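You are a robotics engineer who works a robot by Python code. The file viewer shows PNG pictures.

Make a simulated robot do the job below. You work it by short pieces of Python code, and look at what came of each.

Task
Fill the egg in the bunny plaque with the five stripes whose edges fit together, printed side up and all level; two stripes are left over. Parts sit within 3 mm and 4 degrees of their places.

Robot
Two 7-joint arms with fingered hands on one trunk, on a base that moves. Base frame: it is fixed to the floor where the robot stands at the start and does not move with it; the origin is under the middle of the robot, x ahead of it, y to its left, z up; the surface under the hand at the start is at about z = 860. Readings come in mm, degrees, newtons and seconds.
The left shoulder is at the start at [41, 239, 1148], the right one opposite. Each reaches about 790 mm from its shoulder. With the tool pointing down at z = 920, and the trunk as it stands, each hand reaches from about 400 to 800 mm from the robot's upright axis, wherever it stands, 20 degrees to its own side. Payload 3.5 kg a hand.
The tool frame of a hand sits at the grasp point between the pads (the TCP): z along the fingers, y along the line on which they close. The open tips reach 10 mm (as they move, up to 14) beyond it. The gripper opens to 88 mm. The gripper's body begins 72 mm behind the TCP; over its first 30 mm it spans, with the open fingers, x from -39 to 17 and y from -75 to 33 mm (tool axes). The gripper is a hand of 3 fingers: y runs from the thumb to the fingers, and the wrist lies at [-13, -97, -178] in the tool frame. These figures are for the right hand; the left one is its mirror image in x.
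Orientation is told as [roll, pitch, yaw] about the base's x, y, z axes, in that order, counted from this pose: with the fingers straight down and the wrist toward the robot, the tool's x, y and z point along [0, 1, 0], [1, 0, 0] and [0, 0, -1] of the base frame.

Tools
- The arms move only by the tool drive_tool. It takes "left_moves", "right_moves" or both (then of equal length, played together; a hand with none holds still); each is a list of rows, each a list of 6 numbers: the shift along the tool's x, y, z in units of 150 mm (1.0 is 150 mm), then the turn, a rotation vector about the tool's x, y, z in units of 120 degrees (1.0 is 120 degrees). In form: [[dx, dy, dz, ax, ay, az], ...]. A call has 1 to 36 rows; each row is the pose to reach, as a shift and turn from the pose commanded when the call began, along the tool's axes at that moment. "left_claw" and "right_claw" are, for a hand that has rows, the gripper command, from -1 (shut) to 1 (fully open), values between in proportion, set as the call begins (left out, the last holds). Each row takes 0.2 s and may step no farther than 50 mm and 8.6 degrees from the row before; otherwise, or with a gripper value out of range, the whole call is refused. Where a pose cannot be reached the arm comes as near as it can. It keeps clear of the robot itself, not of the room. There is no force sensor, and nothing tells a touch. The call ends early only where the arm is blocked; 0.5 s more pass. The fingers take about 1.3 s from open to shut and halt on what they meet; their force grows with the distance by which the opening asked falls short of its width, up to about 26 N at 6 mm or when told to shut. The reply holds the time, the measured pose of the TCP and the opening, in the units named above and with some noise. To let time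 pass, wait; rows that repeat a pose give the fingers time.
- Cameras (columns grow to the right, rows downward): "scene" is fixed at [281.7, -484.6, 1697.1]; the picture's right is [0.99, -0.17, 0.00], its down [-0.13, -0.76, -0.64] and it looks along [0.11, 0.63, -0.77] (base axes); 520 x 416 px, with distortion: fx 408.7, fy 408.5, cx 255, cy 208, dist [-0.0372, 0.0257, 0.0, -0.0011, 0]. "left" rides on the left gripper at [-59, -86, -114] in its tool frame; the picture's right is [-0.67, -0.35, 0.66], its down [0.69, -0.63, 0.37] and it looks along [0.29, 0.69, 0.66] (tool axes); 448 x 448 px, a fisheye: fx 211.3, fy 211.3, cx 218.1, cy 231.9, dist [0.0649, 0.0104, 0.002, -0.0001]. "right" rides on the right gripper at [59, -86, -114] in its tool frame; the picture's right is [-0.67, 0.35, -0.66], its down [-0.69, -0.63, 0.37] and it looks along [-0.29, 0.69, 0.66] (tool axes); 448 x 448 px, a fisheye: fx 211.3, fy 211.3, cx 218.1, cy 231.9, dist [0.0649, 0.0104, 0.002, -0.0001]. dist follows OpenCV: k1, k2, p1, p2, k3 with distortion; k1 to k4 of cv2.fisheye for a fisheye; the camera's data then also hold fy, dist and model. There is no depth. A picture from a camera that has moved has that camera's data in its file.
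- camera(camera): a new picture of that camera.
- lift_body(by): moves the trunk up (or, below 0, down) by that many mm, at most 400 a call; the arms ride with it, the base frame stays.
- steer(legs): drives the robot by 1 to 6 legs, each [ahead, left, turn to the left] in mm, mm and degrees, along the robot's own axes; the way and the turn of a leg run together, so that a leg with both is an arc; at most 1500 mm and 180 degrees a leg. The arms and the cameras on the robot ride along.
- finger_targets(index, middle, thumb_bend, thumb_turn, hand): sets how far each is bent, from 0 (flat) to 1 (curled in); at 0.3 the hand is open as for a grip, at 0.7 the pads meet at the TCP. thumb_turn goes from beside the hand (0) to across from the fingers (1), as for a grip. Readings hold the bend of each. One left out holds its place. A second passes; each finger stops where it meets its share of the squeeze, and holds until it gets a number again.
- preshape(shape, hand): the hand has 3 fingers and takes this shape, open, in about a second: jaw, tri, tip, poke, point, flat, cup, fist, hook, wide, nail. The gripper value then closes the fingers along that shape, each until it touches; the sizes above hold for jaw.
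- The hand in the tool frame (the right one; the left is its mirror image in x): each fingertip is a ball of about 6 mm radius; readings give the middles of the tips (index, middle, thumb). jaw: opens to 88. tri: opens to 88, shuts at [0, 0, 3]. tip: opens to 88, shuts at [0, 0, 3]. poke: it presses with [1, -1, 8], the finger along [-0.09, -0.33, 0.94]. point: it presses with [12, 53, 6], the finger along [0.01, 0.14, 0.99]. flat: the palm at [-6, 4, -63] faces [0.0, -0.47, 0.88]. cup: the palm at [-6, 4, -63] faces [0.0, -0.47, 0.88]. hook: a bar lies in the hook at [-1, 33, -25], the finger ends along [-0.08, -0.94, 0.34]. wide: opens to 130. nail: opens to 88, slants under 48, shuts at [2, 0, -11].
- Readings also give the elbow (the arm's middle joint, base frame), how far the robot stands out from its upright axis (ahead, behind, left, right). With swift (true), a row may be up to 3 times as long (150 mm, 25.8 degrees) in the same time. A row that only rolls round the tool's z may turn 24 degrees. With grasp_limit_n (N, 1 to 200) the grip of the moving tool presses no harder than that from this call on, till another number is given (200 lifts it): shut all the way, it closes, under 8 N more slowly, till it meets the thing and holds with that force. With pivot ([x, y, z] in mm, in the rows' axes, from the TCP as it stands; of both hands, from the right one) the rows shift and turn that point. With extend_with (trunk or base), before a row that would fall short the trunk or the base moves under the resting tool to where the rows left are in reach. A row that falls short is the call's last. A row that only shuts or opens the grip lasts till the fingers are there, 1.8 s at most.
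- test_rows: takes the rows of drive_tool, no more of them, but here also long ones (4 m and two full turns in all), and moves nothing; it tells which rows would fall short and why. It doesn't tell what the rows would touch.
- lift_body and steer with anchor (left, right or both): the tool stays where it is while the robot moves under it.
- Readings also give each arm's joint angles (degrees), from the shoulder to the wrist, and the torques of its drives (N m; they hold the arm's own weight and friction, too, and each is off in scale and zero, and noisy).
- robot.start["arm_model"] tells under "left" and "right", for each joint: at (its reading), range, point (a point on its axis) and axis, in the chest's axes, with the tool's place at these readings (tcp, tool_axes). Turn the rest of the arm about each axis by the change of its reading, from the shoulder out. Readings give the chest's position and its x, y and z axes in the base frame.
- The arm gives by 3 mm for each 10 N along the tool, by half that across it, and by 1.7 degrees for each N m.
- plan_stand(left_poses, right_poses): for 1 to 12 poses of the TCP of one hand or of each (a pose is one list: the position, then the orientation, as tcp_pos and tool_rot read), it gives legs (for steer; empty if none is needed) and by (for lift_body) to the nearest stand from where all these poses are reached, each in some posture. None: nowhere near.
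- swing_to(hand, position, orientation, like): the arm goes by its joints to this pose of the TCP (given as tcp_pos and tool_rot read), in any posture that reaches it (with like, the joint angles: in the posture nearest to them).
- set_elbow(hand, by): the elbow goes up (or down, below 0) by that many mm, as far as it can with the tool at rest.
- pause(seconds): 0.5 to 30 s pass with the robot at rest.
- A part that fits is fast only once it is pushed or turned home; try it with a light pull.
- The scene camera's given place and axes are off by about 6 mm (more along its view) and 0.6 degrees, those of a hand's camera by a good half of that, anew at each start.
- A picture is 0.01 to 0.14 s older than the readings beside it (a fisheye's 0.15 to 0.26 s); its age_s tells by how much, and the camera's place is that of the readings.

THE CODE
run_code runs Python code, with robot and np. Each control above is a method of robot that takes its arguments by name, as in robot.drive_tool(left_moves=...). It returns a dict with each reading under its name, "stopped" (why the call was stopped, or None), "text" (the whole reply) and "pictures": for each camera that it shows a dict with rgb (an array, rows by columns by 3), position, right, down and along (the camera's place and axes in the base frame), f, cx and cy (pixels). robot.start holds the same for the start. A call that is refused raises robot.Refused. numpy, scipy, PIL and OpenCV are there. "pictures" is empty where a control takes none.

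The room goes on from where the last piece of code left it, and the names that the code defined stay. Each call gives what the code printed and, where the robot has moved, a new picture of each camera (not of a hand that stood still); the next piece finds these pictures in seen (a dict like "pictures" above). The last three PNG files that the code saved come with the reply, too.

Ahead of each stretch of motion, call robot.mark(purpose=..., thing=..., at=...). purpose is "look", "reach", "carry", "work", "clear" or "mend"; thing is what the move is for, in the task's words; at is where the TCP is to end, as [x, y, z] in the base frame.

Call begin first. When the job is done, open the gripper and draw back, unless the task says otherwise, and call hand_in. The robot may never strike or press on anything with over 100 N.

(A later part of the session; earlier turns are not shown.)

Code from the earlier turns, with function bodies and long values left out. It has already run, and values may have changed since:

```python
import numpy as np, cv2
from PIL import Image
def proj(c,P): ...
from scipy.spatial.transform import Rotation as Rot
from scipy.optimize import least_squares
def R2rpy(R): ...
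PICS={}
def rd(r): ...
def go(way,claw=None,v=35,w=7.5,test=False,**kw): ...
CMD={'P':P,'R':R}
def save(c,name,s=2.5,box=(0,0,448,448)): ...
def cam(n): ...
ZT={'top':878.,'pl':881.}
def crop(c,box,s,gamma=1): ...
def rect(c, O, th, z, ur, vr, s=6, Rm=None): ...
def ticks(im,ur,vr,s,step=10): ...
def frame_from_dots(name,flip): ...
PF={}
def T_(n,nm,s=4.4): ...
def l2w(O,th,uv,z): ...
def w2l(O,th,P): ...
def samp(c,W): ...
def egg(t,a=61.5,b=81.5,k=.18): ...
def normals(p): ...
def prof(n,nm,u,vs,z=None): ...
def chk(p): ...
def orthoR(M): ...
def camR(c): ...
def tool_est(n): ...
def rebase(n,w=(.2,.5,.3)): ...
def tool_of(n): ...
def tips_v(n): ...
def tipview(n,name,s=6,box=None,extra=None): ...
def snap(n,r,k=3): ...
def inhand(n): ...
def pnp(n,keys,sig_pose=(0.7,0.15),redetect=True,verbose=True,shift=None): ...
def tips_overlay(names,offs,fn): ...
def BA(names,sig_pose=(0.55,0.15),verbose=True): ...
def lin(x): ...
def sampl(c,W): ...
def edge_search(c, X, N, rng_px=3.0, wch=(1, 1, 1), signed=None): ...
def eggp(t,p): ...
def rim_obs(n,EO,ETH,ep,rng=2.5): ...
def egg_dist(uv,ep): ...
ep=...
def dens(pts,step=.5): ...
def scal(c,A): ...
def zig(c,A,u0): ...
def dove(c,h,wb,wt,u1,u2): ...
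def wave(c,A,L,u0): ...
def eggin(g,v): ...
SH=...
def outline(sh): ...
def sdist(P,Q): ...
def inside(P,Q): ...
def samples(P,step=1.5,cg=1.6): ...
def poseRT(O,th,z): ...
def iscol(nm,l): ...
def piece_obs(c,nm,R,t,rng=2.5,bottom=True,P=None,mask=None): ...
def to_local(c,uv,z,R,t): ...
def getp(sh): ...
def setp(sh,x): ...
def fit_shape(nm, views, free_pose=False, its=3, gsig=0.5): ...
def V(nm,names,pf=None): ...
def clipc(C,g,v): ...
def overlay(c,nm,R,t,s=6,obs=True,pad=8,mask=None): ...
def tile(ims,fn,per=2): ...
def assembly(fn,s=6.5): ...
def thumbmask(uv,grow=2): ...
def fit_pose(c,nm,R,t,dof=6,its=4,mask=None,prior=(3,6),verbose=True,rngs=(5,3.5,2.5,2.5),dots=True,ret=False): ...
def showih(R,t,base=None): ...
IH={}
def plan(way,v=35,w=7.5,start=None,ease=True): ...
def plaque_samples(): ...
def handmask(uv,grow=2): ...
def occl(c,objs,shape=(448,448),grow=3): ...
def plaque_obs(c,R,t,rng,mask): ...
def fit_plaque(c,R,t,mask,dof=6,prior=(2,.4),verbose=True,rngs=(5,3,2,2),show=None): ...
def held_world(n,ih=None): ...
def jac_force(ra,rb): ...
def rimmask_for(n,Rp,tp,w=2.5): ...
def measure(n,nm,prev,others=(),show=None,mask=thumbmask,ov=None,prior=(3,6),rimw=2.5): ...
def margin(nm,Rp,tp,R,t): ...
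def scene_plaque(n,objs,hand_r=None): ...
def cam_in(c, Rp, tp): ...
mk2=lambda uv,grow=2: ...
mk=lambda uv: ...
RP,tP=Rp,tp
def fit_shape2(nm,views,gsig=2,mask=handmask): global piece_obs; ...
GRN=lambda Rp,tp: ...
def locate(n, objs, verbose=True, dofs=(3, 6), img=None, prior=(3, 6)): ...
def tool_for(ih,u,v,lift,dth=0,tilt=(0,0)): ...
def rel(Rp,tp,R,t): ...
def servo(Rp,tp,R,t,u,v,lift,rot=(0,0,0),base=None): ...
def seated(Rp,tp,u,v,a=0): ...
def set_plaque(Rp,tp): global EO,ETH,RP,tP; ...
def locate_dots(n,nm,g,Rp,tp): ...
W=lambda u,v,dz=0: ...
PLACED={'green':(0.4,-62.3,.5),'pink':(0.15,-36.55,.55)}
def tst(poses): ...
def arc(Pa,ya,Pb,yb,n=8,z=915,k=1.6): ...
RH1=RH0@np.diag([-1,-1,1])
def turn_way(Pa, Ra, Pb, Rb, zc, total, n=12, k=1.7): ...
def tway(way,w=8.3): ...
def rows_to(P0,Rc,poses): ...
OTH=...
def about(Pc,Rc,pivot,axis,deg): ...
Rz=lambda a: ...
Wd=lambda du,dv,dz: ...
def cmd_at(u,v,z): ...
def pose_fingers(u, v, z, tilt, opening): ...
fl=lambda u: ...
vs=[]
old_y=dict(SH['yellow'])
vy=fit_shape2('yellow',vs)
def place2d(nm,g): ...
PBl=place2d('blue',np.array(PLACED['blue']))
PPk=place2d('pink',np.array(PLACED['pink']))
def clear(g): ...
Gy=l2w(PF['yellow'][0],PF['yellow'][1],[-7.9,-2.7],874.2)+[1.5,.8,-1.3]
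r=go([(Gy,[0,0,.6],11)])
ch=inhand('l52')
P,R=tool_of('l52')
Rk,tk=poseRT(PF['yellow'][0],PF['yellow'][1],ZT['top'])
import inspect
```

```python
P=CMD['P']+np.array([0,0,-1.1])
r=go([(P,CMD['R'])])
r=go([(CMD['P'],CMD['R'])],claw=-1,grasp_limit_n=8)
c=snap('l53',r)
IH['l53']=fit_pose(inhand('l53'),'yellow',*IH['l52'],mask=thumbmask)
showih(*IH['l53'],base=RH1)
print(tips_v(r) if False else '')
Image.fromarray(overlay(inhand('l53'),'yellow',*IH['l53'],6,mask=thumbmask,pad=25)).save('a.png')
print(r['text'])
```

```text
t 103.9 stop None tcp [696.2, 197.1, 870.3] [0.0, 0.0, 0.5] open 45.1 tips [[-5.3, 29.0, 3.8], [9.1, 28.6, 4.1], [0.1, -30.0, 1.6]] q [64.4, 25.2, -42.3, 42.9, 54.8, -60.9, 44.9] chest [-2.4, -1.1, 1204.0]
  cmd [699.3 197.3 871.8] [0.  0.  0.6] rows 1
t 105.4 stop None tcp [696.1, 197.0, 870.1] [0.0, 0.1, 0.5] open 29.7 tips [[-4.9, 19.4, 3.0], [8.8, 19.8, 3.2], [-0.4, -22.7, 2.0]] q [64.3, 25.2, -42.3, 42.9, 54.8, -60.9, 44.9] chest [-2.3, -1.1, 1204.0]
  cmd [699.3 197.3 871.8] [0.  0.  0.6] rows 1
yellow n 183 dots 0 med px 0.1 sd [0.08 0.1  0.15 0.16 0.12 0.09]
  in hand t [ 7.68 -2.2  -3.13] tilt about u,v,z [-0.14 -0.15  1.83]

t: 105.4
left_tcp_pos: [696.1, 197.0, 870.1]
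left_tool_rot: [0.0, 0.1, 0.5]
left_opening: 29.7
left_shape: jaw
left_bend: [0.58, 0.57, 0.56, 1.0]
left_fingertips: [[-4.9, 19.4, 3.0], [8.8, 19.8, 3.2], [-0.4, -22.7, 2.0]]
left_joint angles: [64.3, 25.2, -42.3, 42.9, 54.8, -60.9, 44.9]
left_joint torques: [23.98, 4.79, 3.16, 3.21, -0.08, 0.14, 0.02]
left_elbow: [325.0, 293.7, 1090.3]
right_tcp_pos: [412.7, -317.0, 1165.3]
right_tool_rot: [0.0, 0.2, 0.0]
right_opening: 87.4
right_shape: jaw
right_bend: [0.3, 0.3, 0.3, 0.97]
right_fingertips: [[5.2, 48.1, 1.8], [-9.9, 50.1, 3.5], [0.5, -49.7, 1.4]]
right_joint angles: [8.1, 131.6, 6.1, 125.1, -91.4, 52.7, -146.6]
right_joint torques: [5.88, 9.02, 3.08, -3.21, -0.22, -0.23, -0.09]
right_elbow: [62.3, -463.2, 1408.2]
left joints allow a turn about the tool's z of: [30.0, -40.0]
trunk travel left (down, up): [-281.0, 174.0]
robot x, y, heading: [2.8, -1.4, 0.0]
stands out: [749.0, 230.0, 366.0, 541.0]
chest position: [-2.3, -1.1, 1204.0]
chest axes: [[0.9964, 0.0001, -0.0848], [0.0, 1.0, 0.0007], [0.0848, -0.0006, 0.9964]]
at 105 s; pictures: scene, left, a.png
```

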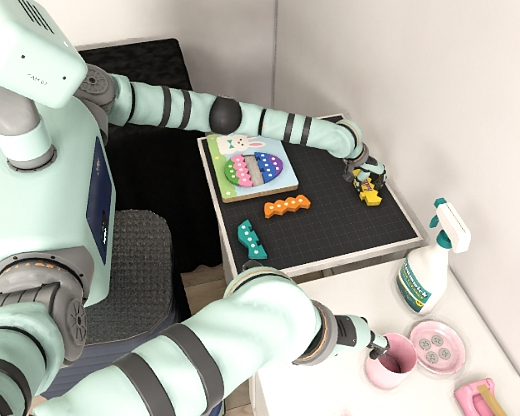

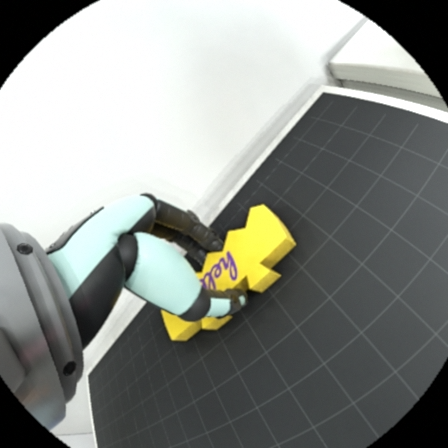

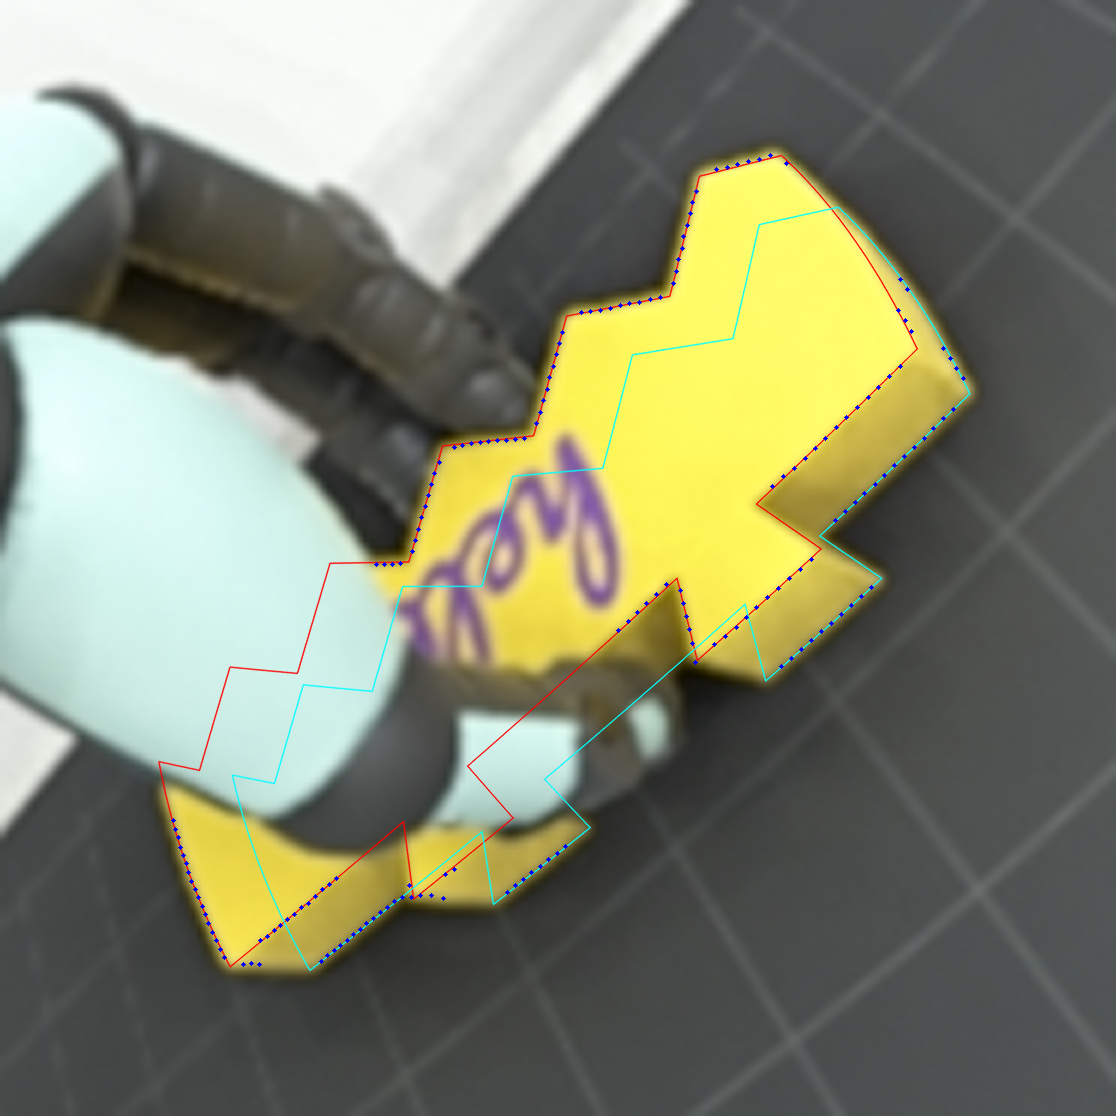

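```python
Pt,Rt=tool_for(IH['l53'],-0.1,0,19,dth=0.15)
print(Pt,R2rpy(Rt))
robot.mark(purpose='carry',thing='yellow stripe',at=[float(x) for x in tool_for(IH['l53'],-0.1,0,12,dth=0.15)[0].round(0)])
P0=CMD['P'].copy()
r=go([(P0+[0,0,8],CMD['R'],8),(P0+[-3,0,36],CMD['R'],14)])
c=snap('l54',r)
IH['l54']=fit_pose(inhand('l54'),'yellow',*IH['l53'],mask=thumbmask)
showih(*IH['l54'],base=RH1)
Pt,Rt=tool_for(IH['l54'],-0.1,0,20,dth=0.15)
print(Pt,R2rpy(Rt))
tot=(R2rpy(Rt)[2]-R2rpy(CMD['R'])[2])%360-360
way=turn_way(CMD['P'],CMD['R'],Pt,Rt,920,tot)
print(tot,tway(way))
```

```text
[401.36239838 314.89246926 905.60914513] [  -0.14838047    0.13441893 -176.80964477]
t 106.7 stop None tcp [693.5, 196.8, 907.5] [0.0, 0.1, 0.6] open 29.3 tips [[-4.9, 19.4, 3.0], [9.9, 20.0, 3.3], [-0.4, -22.7, 2.0]] q [64.4, 28.4, -40.5, 51.0, 56.9, -68.9, 49.2] chest [-2.3, -1.1, 1204.0]
  cmd [696.3 197.3 907.8] [0.  0.  0.6] rows 5
yellow n 180 dots 0 med px 0.14 sd [0.08 0.1  0.15 0.2  0.12 0.09]
  in hand t [ 7.94 -2.44 -3.25] tilt about u,v,z [-0.25 -0.51  1.73]
[401.10510537 315.15186991 906.5415983 ] [  -0.51132064    0.24218812 -176.71501816]
-177.31501816190212 (24, 'every row is in reach')
at 107 s; pictures: scene, left
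```

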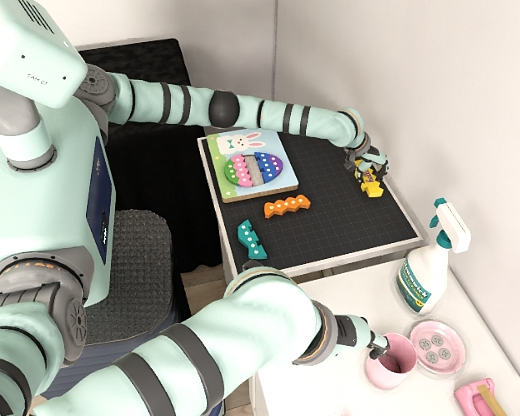

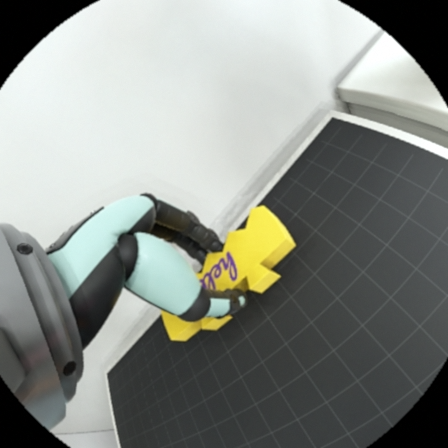

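```python
r=go(way,w=8.3)
c=snap('l55',r)
Rp,tp,hw=measure('l55','yellow',IH['l54'],others=OTH(),ov='a.png')
save(PICS['l55'],'b.png',3)
```

```text
t 112.5 stop None tcp [399.9, 315.6, 907.2] [-0.5, 0.2, -176.3] open 29.1 tips [[-4.9, 19.4, 3.0], [9.9, 20.0, 3.3], [-0.4, -22.7, 2.0]] q [58.2, 61.2, -61.2, 87.5, 154.9, -138.3, -84.7] chest [-2.4, -0.6, 1204.0]
  cmd [401.1 315.2 906.5] [  -0.5    0.2 -176.7] rows 24
plaque ['eyeL', 'eyeR', 'nose', 'fY', 'fP'] res by kind [(0, 1, -0.36), (1, 44, -0.02), (2, 29, -0.04), (3, 52, -0.05), (4, 46, 0.0)] dots [ 0.1  0.   0.1  0.   0.1 -0.  -0.1  0.  -0.  -0.1] sd [0.1  0.05 0.08 0.06 0.07 0.05]
plaque shift [ 0.21  0.07 -0.19] [0.03 0.16 0.04]
yellow n 164 dots 0 med px 0.15 sd [0.09 0.15 0.2  0.22 0.19 0.15]
  in hand t [ 8.64 -2.43 -3.58] tilt about u,v,z [1.53 0.7  1.87]
yellow u,v,lift / rot [ 0.18 -1.31 21.15] [1.91 1.13 0.61]
at 113 s; pictures: scene, left, a.png, b.png
```

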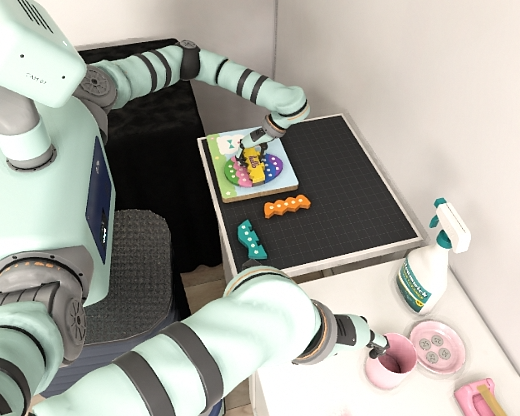

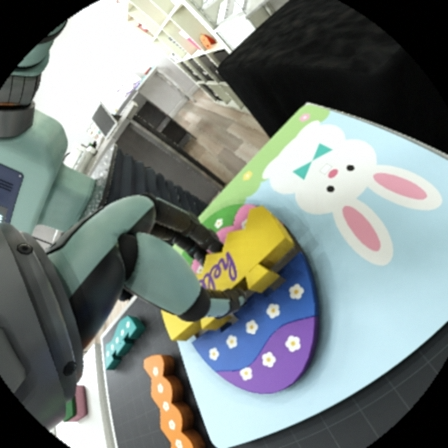

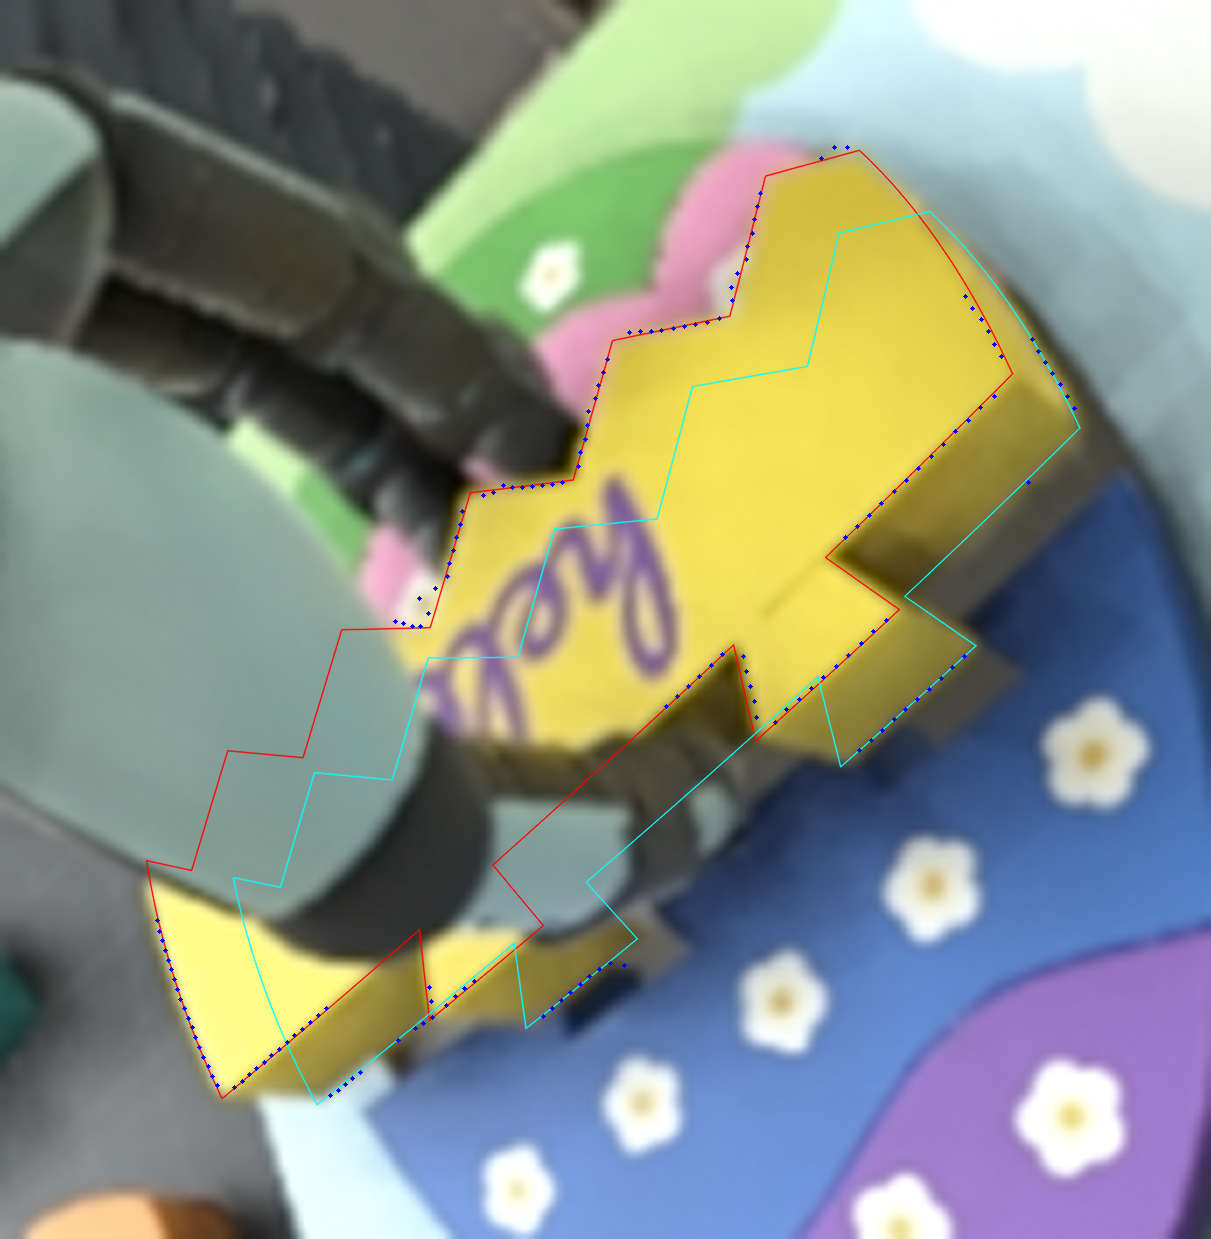

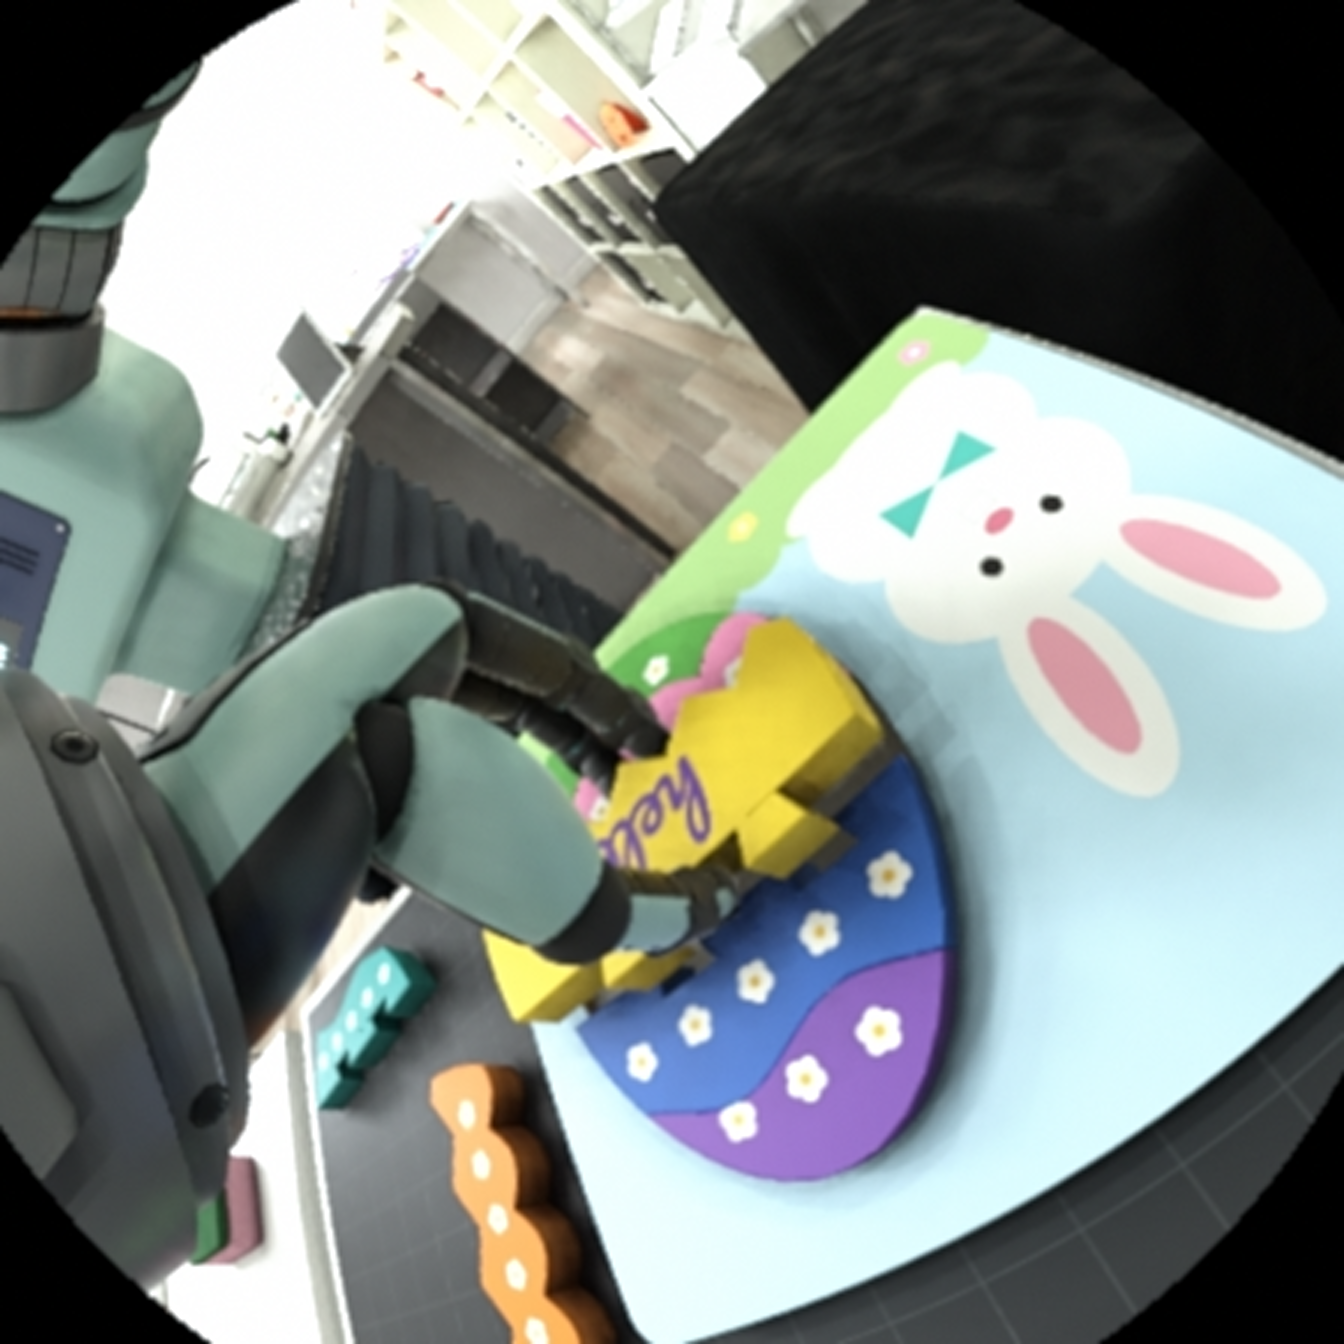

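```python
import cv2
def flick(n1,n2,box,s=8):
    ims=[cv2.resize(np.clip(PICS[n]['rgb'],0,255).astype(np.uint8)[box[1]:box[3],box[0]:box[2]],None,fx=s,fy=s,interpolation=cv2.INTER_CUBIC) for n in (n1,n2)]
    return ims
def shift_of(n1,n2,box,ch=lambda a:a[...,1]-a[...,2]*0):
    A=ch(PICS[n1]['rgb'].astype(np.float32)); B=ch(PICS[n2]['rgb'].astype(np.float32))
    T=np.ascontiguousarray(A[box[1]:box[3],box[0]:box[2]]); W=np.array([[1,0,box[0]],[0,1,box[1]]],np.float32)
    cc,W=cv2.findTransformECC(T,np.ascontiguousarray(B),W,cv2.MOTION_TRANSLATION,(3,100,1e-6),None,1)
    return round(cc,3),(W[:,2]-box[:2]).round(2)
for a,b in [('l53','l54'),('l54','l55')]:
    print(a,b,'h',shift_of(a,b,(221,250,240,281)),'e',shift_of(a,b,(210,262,226,284)))
ch=inhand('l55')
im1=overlay(ch,'yellow',*IH['l54'],7,mask=thumbmask,pad=20); Image.fromarray(im1).save('a.png')
im2=overlay(inhand('l54'),'yellow',*IH['l54'],7,mask=thumbmask,pad=20); Image.fromarray(im2).save('b.png')
for n in ['l53','l54','l55']:
    hw=held_world('l55',IH[n]); print(n,*[x.round(2) for x in rel(Rp,tp,*hw)])
```

```text
l53 l54 h (0.997, array([-0.14,  0.44])) e (0.997, array([-0.21,  0.34]))
l54 l55 h (0.988, array([-0.41,  0.18])) e (0.982, array([-0.31,  0.28]))
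l53 [-0.79 -1.52 20.71] [0.23 0.3  0.58]
l54 [-0.52 -1.29 20.82] [ 0.11 -0.06  0.48]
l55 [ 0.18 -1.31 21.15] [1.91 1.13 0.61]
at 113 s; pictures: a.png, b.png
```

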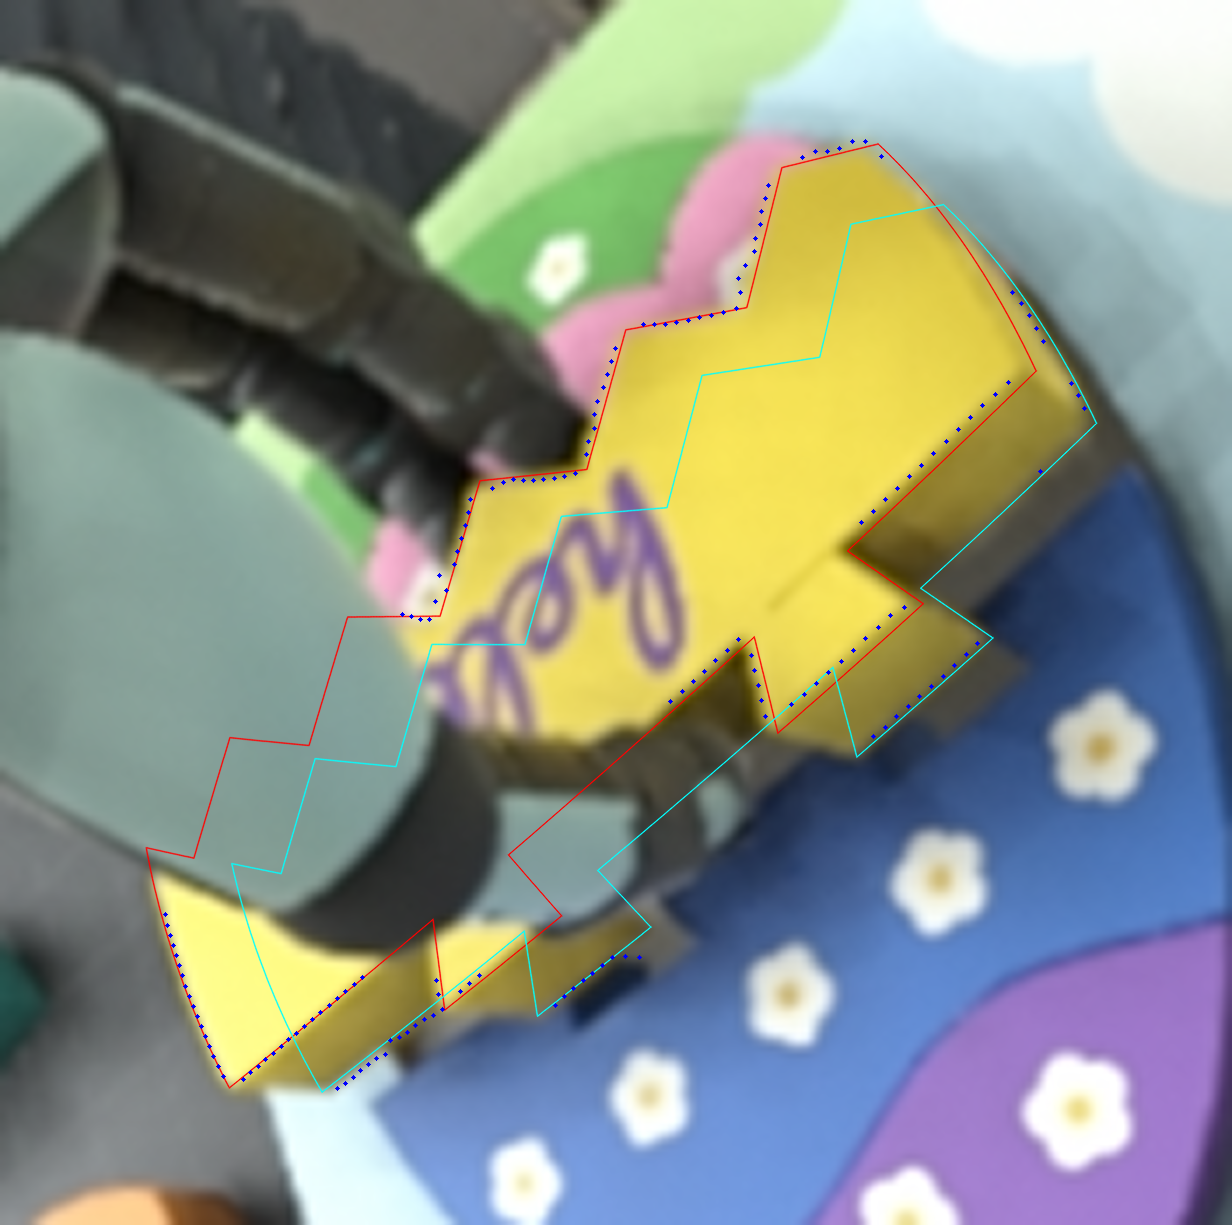

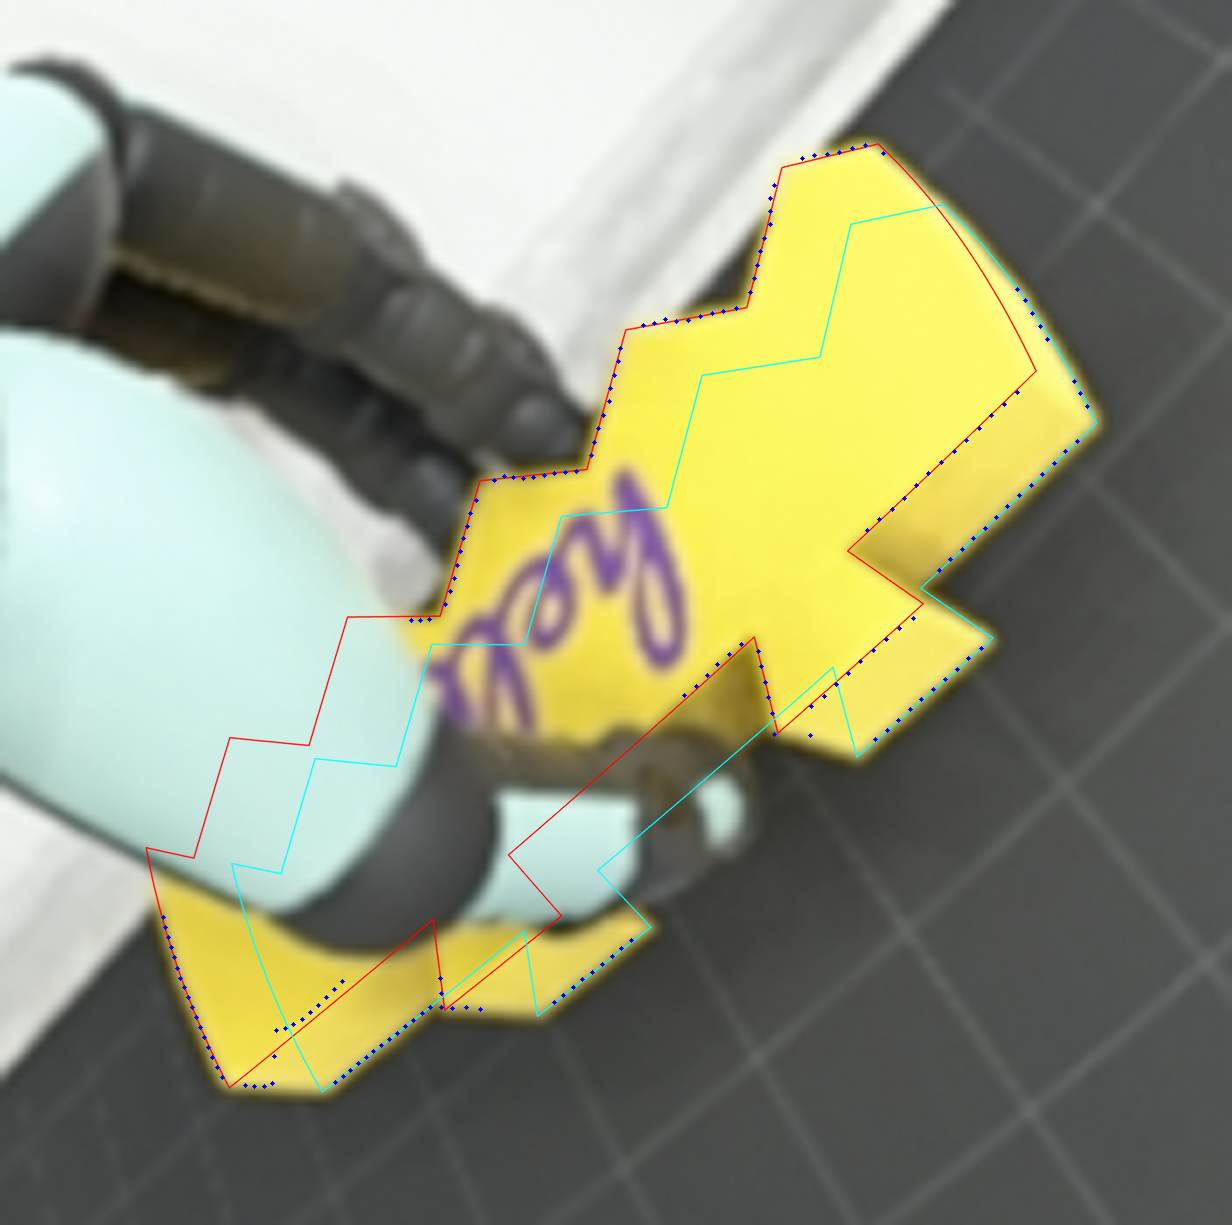

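```python
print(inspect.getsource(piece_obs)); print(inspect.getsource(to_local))
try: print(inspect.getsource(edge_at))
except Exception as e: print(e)
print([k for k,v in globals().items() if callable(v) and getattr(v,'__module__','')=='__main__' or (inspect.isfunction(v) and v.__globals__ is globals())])
boxes={'h':(221,250,240,281),'e':(210,262,226,284)}
for k,b in boxes.items():
    uv=np.array([[(b[0]+b[2]-1)/2,(b[1]+b[3]-1)/2]])
    q=to_local(inhand('l53'),uv,np.zeros(1),*IH['l53']); Q=np.r_[q[0][:2],0]
    for n in ['l54','l55']:
        pr=proj(inhand(n),(IH[n][0]@Q+IH[n][1])[None])[0]-uv[0]
        print(k,Q.round(1),n,'pred',pr.round(2),'meas',shift_of('l53',n,b))
```

```text
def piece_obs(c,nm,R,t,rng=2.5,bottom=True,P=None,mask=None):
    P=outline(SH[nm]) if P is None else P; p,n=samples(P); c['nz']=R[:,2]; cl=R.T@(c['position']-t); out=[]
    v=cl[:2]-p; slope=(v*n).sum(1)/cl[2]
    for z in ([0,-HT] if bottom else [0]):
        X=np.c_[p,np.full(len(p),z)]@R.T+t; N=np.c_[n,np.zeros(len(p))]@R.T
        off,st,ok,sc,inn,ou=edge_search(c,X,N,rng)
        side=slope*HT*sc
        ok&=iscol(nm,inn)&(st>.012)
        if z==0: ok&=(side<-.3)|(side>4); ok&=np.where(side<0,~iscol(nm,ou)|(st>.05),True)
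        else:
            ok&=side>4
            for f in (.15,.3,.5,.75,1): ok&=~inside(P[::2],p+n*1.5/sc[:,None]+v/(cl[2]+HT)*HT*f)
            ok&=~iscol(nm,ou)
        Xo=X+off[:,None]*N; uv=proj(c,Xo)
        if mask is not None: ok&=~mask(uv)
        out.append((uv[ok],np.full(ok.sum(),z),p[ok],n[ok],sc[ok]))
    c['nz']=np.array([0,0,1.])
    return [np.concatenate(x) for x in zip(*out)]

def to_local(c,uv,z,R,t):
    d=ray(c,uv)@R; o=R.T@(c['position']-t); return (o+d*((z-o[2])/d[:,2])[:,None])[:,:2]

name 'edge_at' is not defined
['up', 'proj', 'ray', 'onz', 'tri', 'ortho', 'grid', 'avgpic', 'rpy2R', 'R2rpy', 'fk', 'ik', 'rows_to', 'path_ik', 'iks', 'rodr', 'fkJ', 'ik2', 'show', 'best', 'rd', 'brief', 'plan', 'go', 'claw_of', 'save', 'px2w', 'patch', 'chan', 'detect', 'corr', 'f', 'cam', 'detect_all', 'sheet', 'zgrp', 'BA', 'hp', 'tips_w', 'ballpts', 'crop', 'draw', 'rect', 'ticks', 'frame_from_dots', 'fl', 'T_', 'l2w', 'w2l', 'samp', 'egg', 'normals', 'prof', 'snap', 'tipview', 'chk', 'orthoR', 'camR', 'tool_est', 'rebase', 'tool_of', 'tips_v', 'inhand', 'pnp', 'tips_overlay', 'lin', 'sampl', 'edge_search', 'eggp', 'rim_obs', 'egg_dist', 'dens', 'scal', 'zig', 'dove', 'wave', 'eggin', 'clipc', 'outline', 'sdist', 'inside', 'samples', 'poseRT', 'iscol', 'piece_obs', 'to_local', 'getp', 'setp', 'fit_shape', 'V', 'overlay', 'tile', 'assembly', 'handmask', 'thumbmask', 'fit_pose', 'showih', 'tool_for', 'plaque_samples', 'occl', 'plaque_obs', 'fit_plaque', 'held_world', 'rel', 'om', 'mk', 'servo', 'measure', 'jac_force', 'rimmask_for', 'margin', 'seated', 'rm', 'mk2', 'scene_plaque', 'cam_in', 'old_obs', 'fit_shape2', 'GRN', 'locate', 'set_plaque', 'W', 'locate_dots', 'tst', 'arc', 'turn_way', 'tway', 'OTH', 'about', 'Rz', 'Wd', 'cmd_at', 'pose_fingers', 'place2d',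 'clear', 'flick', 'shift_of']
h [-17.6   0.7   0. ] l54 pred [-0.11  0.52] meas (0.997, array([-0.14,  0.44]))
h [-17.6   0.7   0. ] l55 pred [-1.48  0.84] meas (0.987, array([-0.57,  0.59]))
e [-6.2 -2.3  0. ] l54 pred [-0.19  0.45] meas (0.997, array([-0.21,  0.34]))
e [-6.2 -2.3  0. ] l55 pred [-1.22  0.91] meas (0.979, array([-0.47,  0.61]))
at 113 s; pictures: none, as the robot has not moved
```

```python
GAM=[2.2]
def lin(x): return (np.clip(x,0,255)/255.)**GAM[0]
def lin2(g):
    GAM[0]=g
    for n in PICS: PICS[n].pop('lin',None)
_es=edge_search
def edge_search_g(c,X,N,rng_px=3.,wch=(1,1,1),signed=None):
    off,st,ok,sc,inn,ou=_es(c,X,N,rng_px,wch,signed)
    k=2.2/GAM[0]
    return off,st,ok,sc,np.clip(inn,0,9)**k,np.clip(ou,0,9)**k
edge_search=edge_search_g
res={}
for g in (1.0,1.5,2.2):
    lin2(g); print('gamma',g)
    for n in ['l53','l54','l55']:
        R_,t_=fit_pose(inhand(n),'yellow',*IH['l54'],mask=thumbmask,verbose=False); res[g,n]=(R_,t_); print(n,end=''); showih(R_,t_,base=RH1)
    for k,b in boxes.items():
        uv=np.array([[(b[0]+b[2]-1)/2,(b[1]+b[3]-1)/2]])
        q=to_local(inhand('l53'),uv,np.zeros(1),*res[g,'l53']); Q=np.r_[q[0][:2],0]
        for n in ['l54','l55']:
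            pr=proj(inhand(n),(res[g,n][0]@Q+res[g,n][1])[None])[0]-uv[0]
            print('   ',k,n,'pred',pr.round(2),'meas',shift_of('l53',n,b)[1])
lin2(2.2)
a,b=flick('l53','l55',(150,195,310,350),7)
Image.fromarray(np.hstack([a,b])).save('a.png')
```

```text
gamma 1.0
l53  in hand t [ 7.22 -3.19 -4.55] tilt about u,v,z [-0.03  0.4   1.54]
l54  in hand t [ 7.56 -3.28 -4.36] tilt about u,v,z [ 0.09 -0.16  1.6 ]
l55  in hand t [ 8.18 -2.8  -3.96] tilt about u,v,z [1.56 0.44 1.91]
    h l54 pred [0.04 0.52] meas [-0.14  0.44]
    h l55 pred [-0.74  0.54] meas [-0.57  0.59]
    e l54 pred [-0.03  0.47] meas [-0.21  0.34]
    e l55 pred [-0.52  0.59] meas [-0.47  0.61]
gamma 1.5
l53  in hand t [ 7.42 -2.75 -3.92] tilt about u,v,z [-0.05  0.17  1.65]
l54  in hand t [ 7.76 -2.87 -3.82] tilt about u,v,z [-0.07 -0.32  1.67]
l55  in hand t [ 8.26 -2.67 -3.85] tilt about u,v,z [1.44 0.48 1.96]
    h l54 pred [-0.05  0.53] meas [-0.14  0.44]
    h l55 pred [-0.97  0.57] meas [-0.57  0.59]
    e l54 pred [-0.12  0.47] meas [-0.21  0.34]
    e l55 pred [-0.76  0.65] meas [-0.47  0.61]
gamma 2.2
l53  in hand t [ 7.68 -2.2  -3.14] tilt about u,v,z [-0.13 -0.14  1.82]
l54  in hand t [ 7.94 -2.44 -3.25] tilt about u,v,z [-0.25 -0.51  1.73]
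l55  in hand t [ 8.58 -2.52 -3.72] tilt about u,v,z [1.6  0.79 1.82]
    h l54 pred [-0.11  0.52] meas [-0.14  0.44]
    h l55 pred [-1.52  0.84] meas [-0.57  0.59]
    e l54 pred [-0.19  0.45] meas [-0.21  0.34]
    e l55 pred [-1.25  0.91] meas [-0.47  0.61]
at 113 s; pictures: none, as the robot has not moved
```

```python
def esf(n,p0,p1,ch=1,w=5):
    A=PICS[n]['rgb'][...,ch].astype(float); p0=np.array(p0,float); p1=np.array(p1,float); T=(p1-p0)/np.linalg.norm(p1-p0); N=np.array([-T[1],T[0]])
    yy,xx=np.mgrid[:448,:448]; s=(xx-p0[0])*T[0]+(yy-p0[1])*T[1]; d=(xx-p0[0])*N[0]+(yy-p0[1])*N[1]
    m=(s>0)&(s<np.linalg.norm(p1-p0))&(abs(d)<w); s,d,v=s[m],d[m],A[m]
    from scipy.special import erf
    out=[]
    for g in (1,1.4,1.8,2.2,2.8):
        f=lambda x: np.clip(x[0]**g+(x[1]**g-x[0]**g)*.5*(1+erf((d-x[2]-x[3]*s/20-x[4]*(s/20)**2)/x[5])),1e-6,None)**(1/g)*255-v
        r_=least_squares(f,[v[d<-3].mean()/255,v[d>3].mean()/255,0,0,0,1.2]); out.append((g,np.sqrt(np.mean(r_.fun**2)).round(2),r_.x[2].round(2),r_.x[5].round(2)))
    x=r_.x; dd=d-x[2]-x[3]*s/20-x[4]*(s/20)**2
    print([int(v[abs(dd-k)<.26].mean()) for k in np.arange(-4,4.1,.5) if (abs(dd-k)<.26).any()]); print([tuple(float(y) for y in o) for o in out])
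esf('l55',(365,415),(410,397)); esf('l55',(365,415),(410,397),ch=0)
esf('l55',(186,370),(203,418))
esf('l53',(175,340),(192,339),ch=1); esf('l53',(272,268),(293,248),ch=1)
for g in (1.0,1.5,2.2):
    lin2(g); c=cam('l55'); om=occl(c,[('yellow',*held_world('l55',res[g,'l55']))]+list(OTH())); mk=lambda uv: om(uv)|handmask(uv)
    Rp_,tp_=fit_plaque(c,RP,tP,mk,prior=(3,.4)); hw_=held_world('l55',res[g,'l55'])
    print(g,(tp_-tP).round(2),'top',*[x.round(2) for x in rel(Rp_,tp_,*hw_)],'bottom',(Rp_.T@(hw_[1]-14*hw_[0][:,2]-tp_)).round(2))
lin2(2.2)
```

```text
[]
[(1.0, 2.25, 173.51, 82.13), (1.4, 2.25, 181.51, 82.48), (1.8, 2.25, 189.75, 82.9), (2.2, 2.25, 210.89, 85.92), (2.8, 2.25, 209.71, 83.69)]
[57, 57, 57, 57, 58, 58, 59, 59, 58, 59, 59, 58, 59, 59, 59, 60, 60]
[(1.0, 2.1, -2.36, 6.62), (1.4, 2.1, -2.32, 6.61), (1.8, 2.1, -2.27, 6.6), (2.2, 2.1, -2.22, 6.6), (2.8, 2.1, -2.15, 6.58)]
[254, 254, 254, 254, 255, 255, 254, 241, 195, 145, 97, 62, 45, 39, 39, 38, 36]
[(1.0, 8.55, 0.71, 1.08), (1.4, 8.58, 0.57, 1.04), (1.8, 8.61, 0.44, 1.0), (2.2, 8.63, 0.33, 0.97), (2.8, 8.66, 0.2, 0.91)]
[175, 167, 170, 164, 164, 161, 160, 147, 138, 110, 93, 64, 52, 41, 36, 40, 40]
[(1.0, 12.89, -0.47, 1.47), (1.4, 12.86, -0.63, 1.44), (1.8, 12.84, -0.78, 1.41), (2.2, 12.82, -0.91, 1.38), (2.8, 12.81, -1.09, 1.33)]
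[162, 158, 148, 150, 148, 141, 137, 120, 97, 79, 56, 42, 36, 36, 38, 40]
[(1.0, 9.07, -1.95, 1.32), (1.4, 9.04, -2.09, 1.3), (1.8, 9.01, -2.22, 1.28), (2.2, 8.99, -2.34, 1.26), (2.8, 8.96, -2.5, 1.22)]
plaque ['eyeL', 'eyeR', 'nose', 'fY', 'fP'] res by kind [(0, 2, 0.97), (1, 44, 0.08), (2, 29, 0.01), (3, 53, -0.24), (4, 44, -0.0)] dots [ 0.2 -3.4  0.2 -3.2  0.2 -3.1  0.4 -1.2  0.  -1.8] sd [0.21 0.06 0.12 0.09 0.11 0.05]
1.0 [-0.18  1.54  1.37] top [ 1.03 -0.13 20.  ] [0.86 0.49 0.54] bottom [ 0.91  0.08 15.  ]
plaque ['eyeL', 'eyeR', 'nose', 'fY', 'fP'] res by kind [(0, 1, -0.29), (1, 44, -0.02), (2, 29, -0.03), (3, 52, 0.0), (4, 45, 0.01)] dots [ 0.1  0.   0.   0.   0.1 -0.  -0.2 -0.  -0.1 -0.2] sd [0.11 0.06 0.08 0.06 0.07 0.05]
1.5 [ 0.33  0.01 -0.01] top [-0.27 -1.21 21.24] [1.87 0.92 0.71] bottom [-0.49 -0.75 16.25]
plaque ['eyeL', 'eyeR', 'nose', 'fY', 'fP'] res by kind [(0, 1, -0.36), (1, 44, -0.02), (2, 29, -0.04), (3, 52, -0.05), (4, 46, 0.0)] dots [ 0.1  0.   0.1  0.   0.1 -0.  -0.1  0.  -0.  -0.1] sd [0.1  0.05 0.08 0.06 0.07 0.05]
2.2 [ 0.21  0.07 -0.19] top [ 0.12 -1.22 21.29] [1.97 1.22 0.56] bottom [-0.18 -0.74 16.3 ]
at 113 s; pictures: none, as the robot has not moved
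```

```python
IHY=(RH1@Rot.from_rotvec(np.radians([1.45,.45,1.9])).as_matrix(),np.array([8.15,-2.5,-3.6]))
lin2(1.5)
def ymeas(n,ref='l55',ov=None):
    c=cam(n); om=occl(c,[('yellow',*held_world(n,IHY))]+list(OTH())); mk=lambda uv: om(uv)|handmask(uv)
    lin2(2.2); Rp,tp=fit_plaque(c,RP,tP,mk,prior=(3,.4)); print('plaque',(tp-tP).round(2),np.degrees(Rot.from_matrix(Rp@RP.T).as_rotvec()).round(2))
    lin2(1.5); IH[n]=fit_pose(inhand(n),'yellow',*IHY,mask=thumbmask,verbose=False); showih(*IH[n],base=RH1); lin2(2.2)
    print('print shift',[shift_of(ref,n,b) for b in boxes.values()])
    for k,ih in (('fixed',IHY),('fit',IH[n])):
        hw=held_world(n,ih); print(k,'top',*[x.round(2) for x in rel(Rp,tp,*hw)],'bottom uv',(Rp.T@(hw[1]-14*hw[0][:,2]-tp))[:2].round(2))
    if ov: Image.fromarray(overlay(inhand(n),'yellow',*IH[n],7,mask=thumbmask,pad=20)).save(ov)
    return Rp,tp,held_world(n,IHY)
snap('l56',r)
Rp,tp,hw=ymeas('l56')
Pn,Rn=servo(Rp,tp,*hw,-0.1,0.0,17.3,(0,0,.15))
print(Pn-CMD['P'],R2rpy(Rn))
r=go([(Pn,Rn,2.5)])
snap('l57',r)
Rp,tp,hw=ymeas('l57',ov='a.png')
```

```text
plaque ['eyeL', 'eyeR', 'nose', 'fY', 'fP'] res by kind [(0, 1, -0.36), (1, 44, -0.03), (2, 29, -0.03), (3, 52, -0.03), (4, 46, 0.01)] dots [ 0.1  0.1  0.   0.   0.1 -0.  -0.1  0.  -0.  -0.1] sd [0.1  0.05 0.08 0.06 0.07 0.05]
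plaque [ 0.21  0.07 -0.22] [0.03 0.16 0.05]
  in hand t [ 8.26 -2.65 -3.83] tilt about u,v,z [1.44 0.49 1.95]
print shift [(1.0, array([-0.  , -0.01])), (1.0, array([0.01, 0.  ]))]
fixed top [-0.31 -1.23 21.2 ] [1.82 0.89 0.64] bottom uv [-0.53 -0.78]
fit top [-0.19 -1.08 21.43] [1.82 0.93 0.69] bottom uv [-0.42 -0.64]
[ 1.16660271 -0.15942657 -3.98628188] [   0.43878587   -1.55064159 -177.21324264]
t 113.8 stop None tcp [401.4, 314.3, 902.5] [0.2, -1.1, -177.3] open 29.1 tips [[-4.9, 19.4, 3.0], [9.9, 20.0, 3.3], [-0.4, -22.7, 2.0]] q [58.6, 60.0, -62.2, 85.2, 156.2, -139.6, -85.8] chest [-2.3, -0.7, 1204.0]
  cmd [402.3 315.  902.6] [   0.4   -1.6 -177.2] rows 4
plaque ['eyeL', 'eyeR', 'nose', 'fY', 'fP'] res by kind [(1, 45, 0.2), (2, 29, 0.04), (3, 52, -0.13), (4, 45, -0.01)] dots [ 0.1  0.   0.  -0.1  0.2 -0.1 -0.1 -0.  -0.  -0.3] sd [0.11 0.05 0.08 0.06 0.07 0.05]
plaque [-0.85 -0.16 -0.7 ] [ 0.    0.03 -0.06]
  in hand t [ 8.36 -2.84 -4.04] tilt about u,v,z [1.72 0.79 1.69]
print shift [(1.0, array([-0.01, -0.01])), (1.0, array([-0., -0.]))]
fixed top [ 0.85  1.17 17.1 ] [ 0.33  0.24 -0.2 ] bottom uv [0.79 1.25]
fit top [ 1.07  1.51 17.53] [ 0.61  0.57 -0.41] bottom uv [0.93 1.66]
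at 114 s; pictures: scene, left, a.png
```

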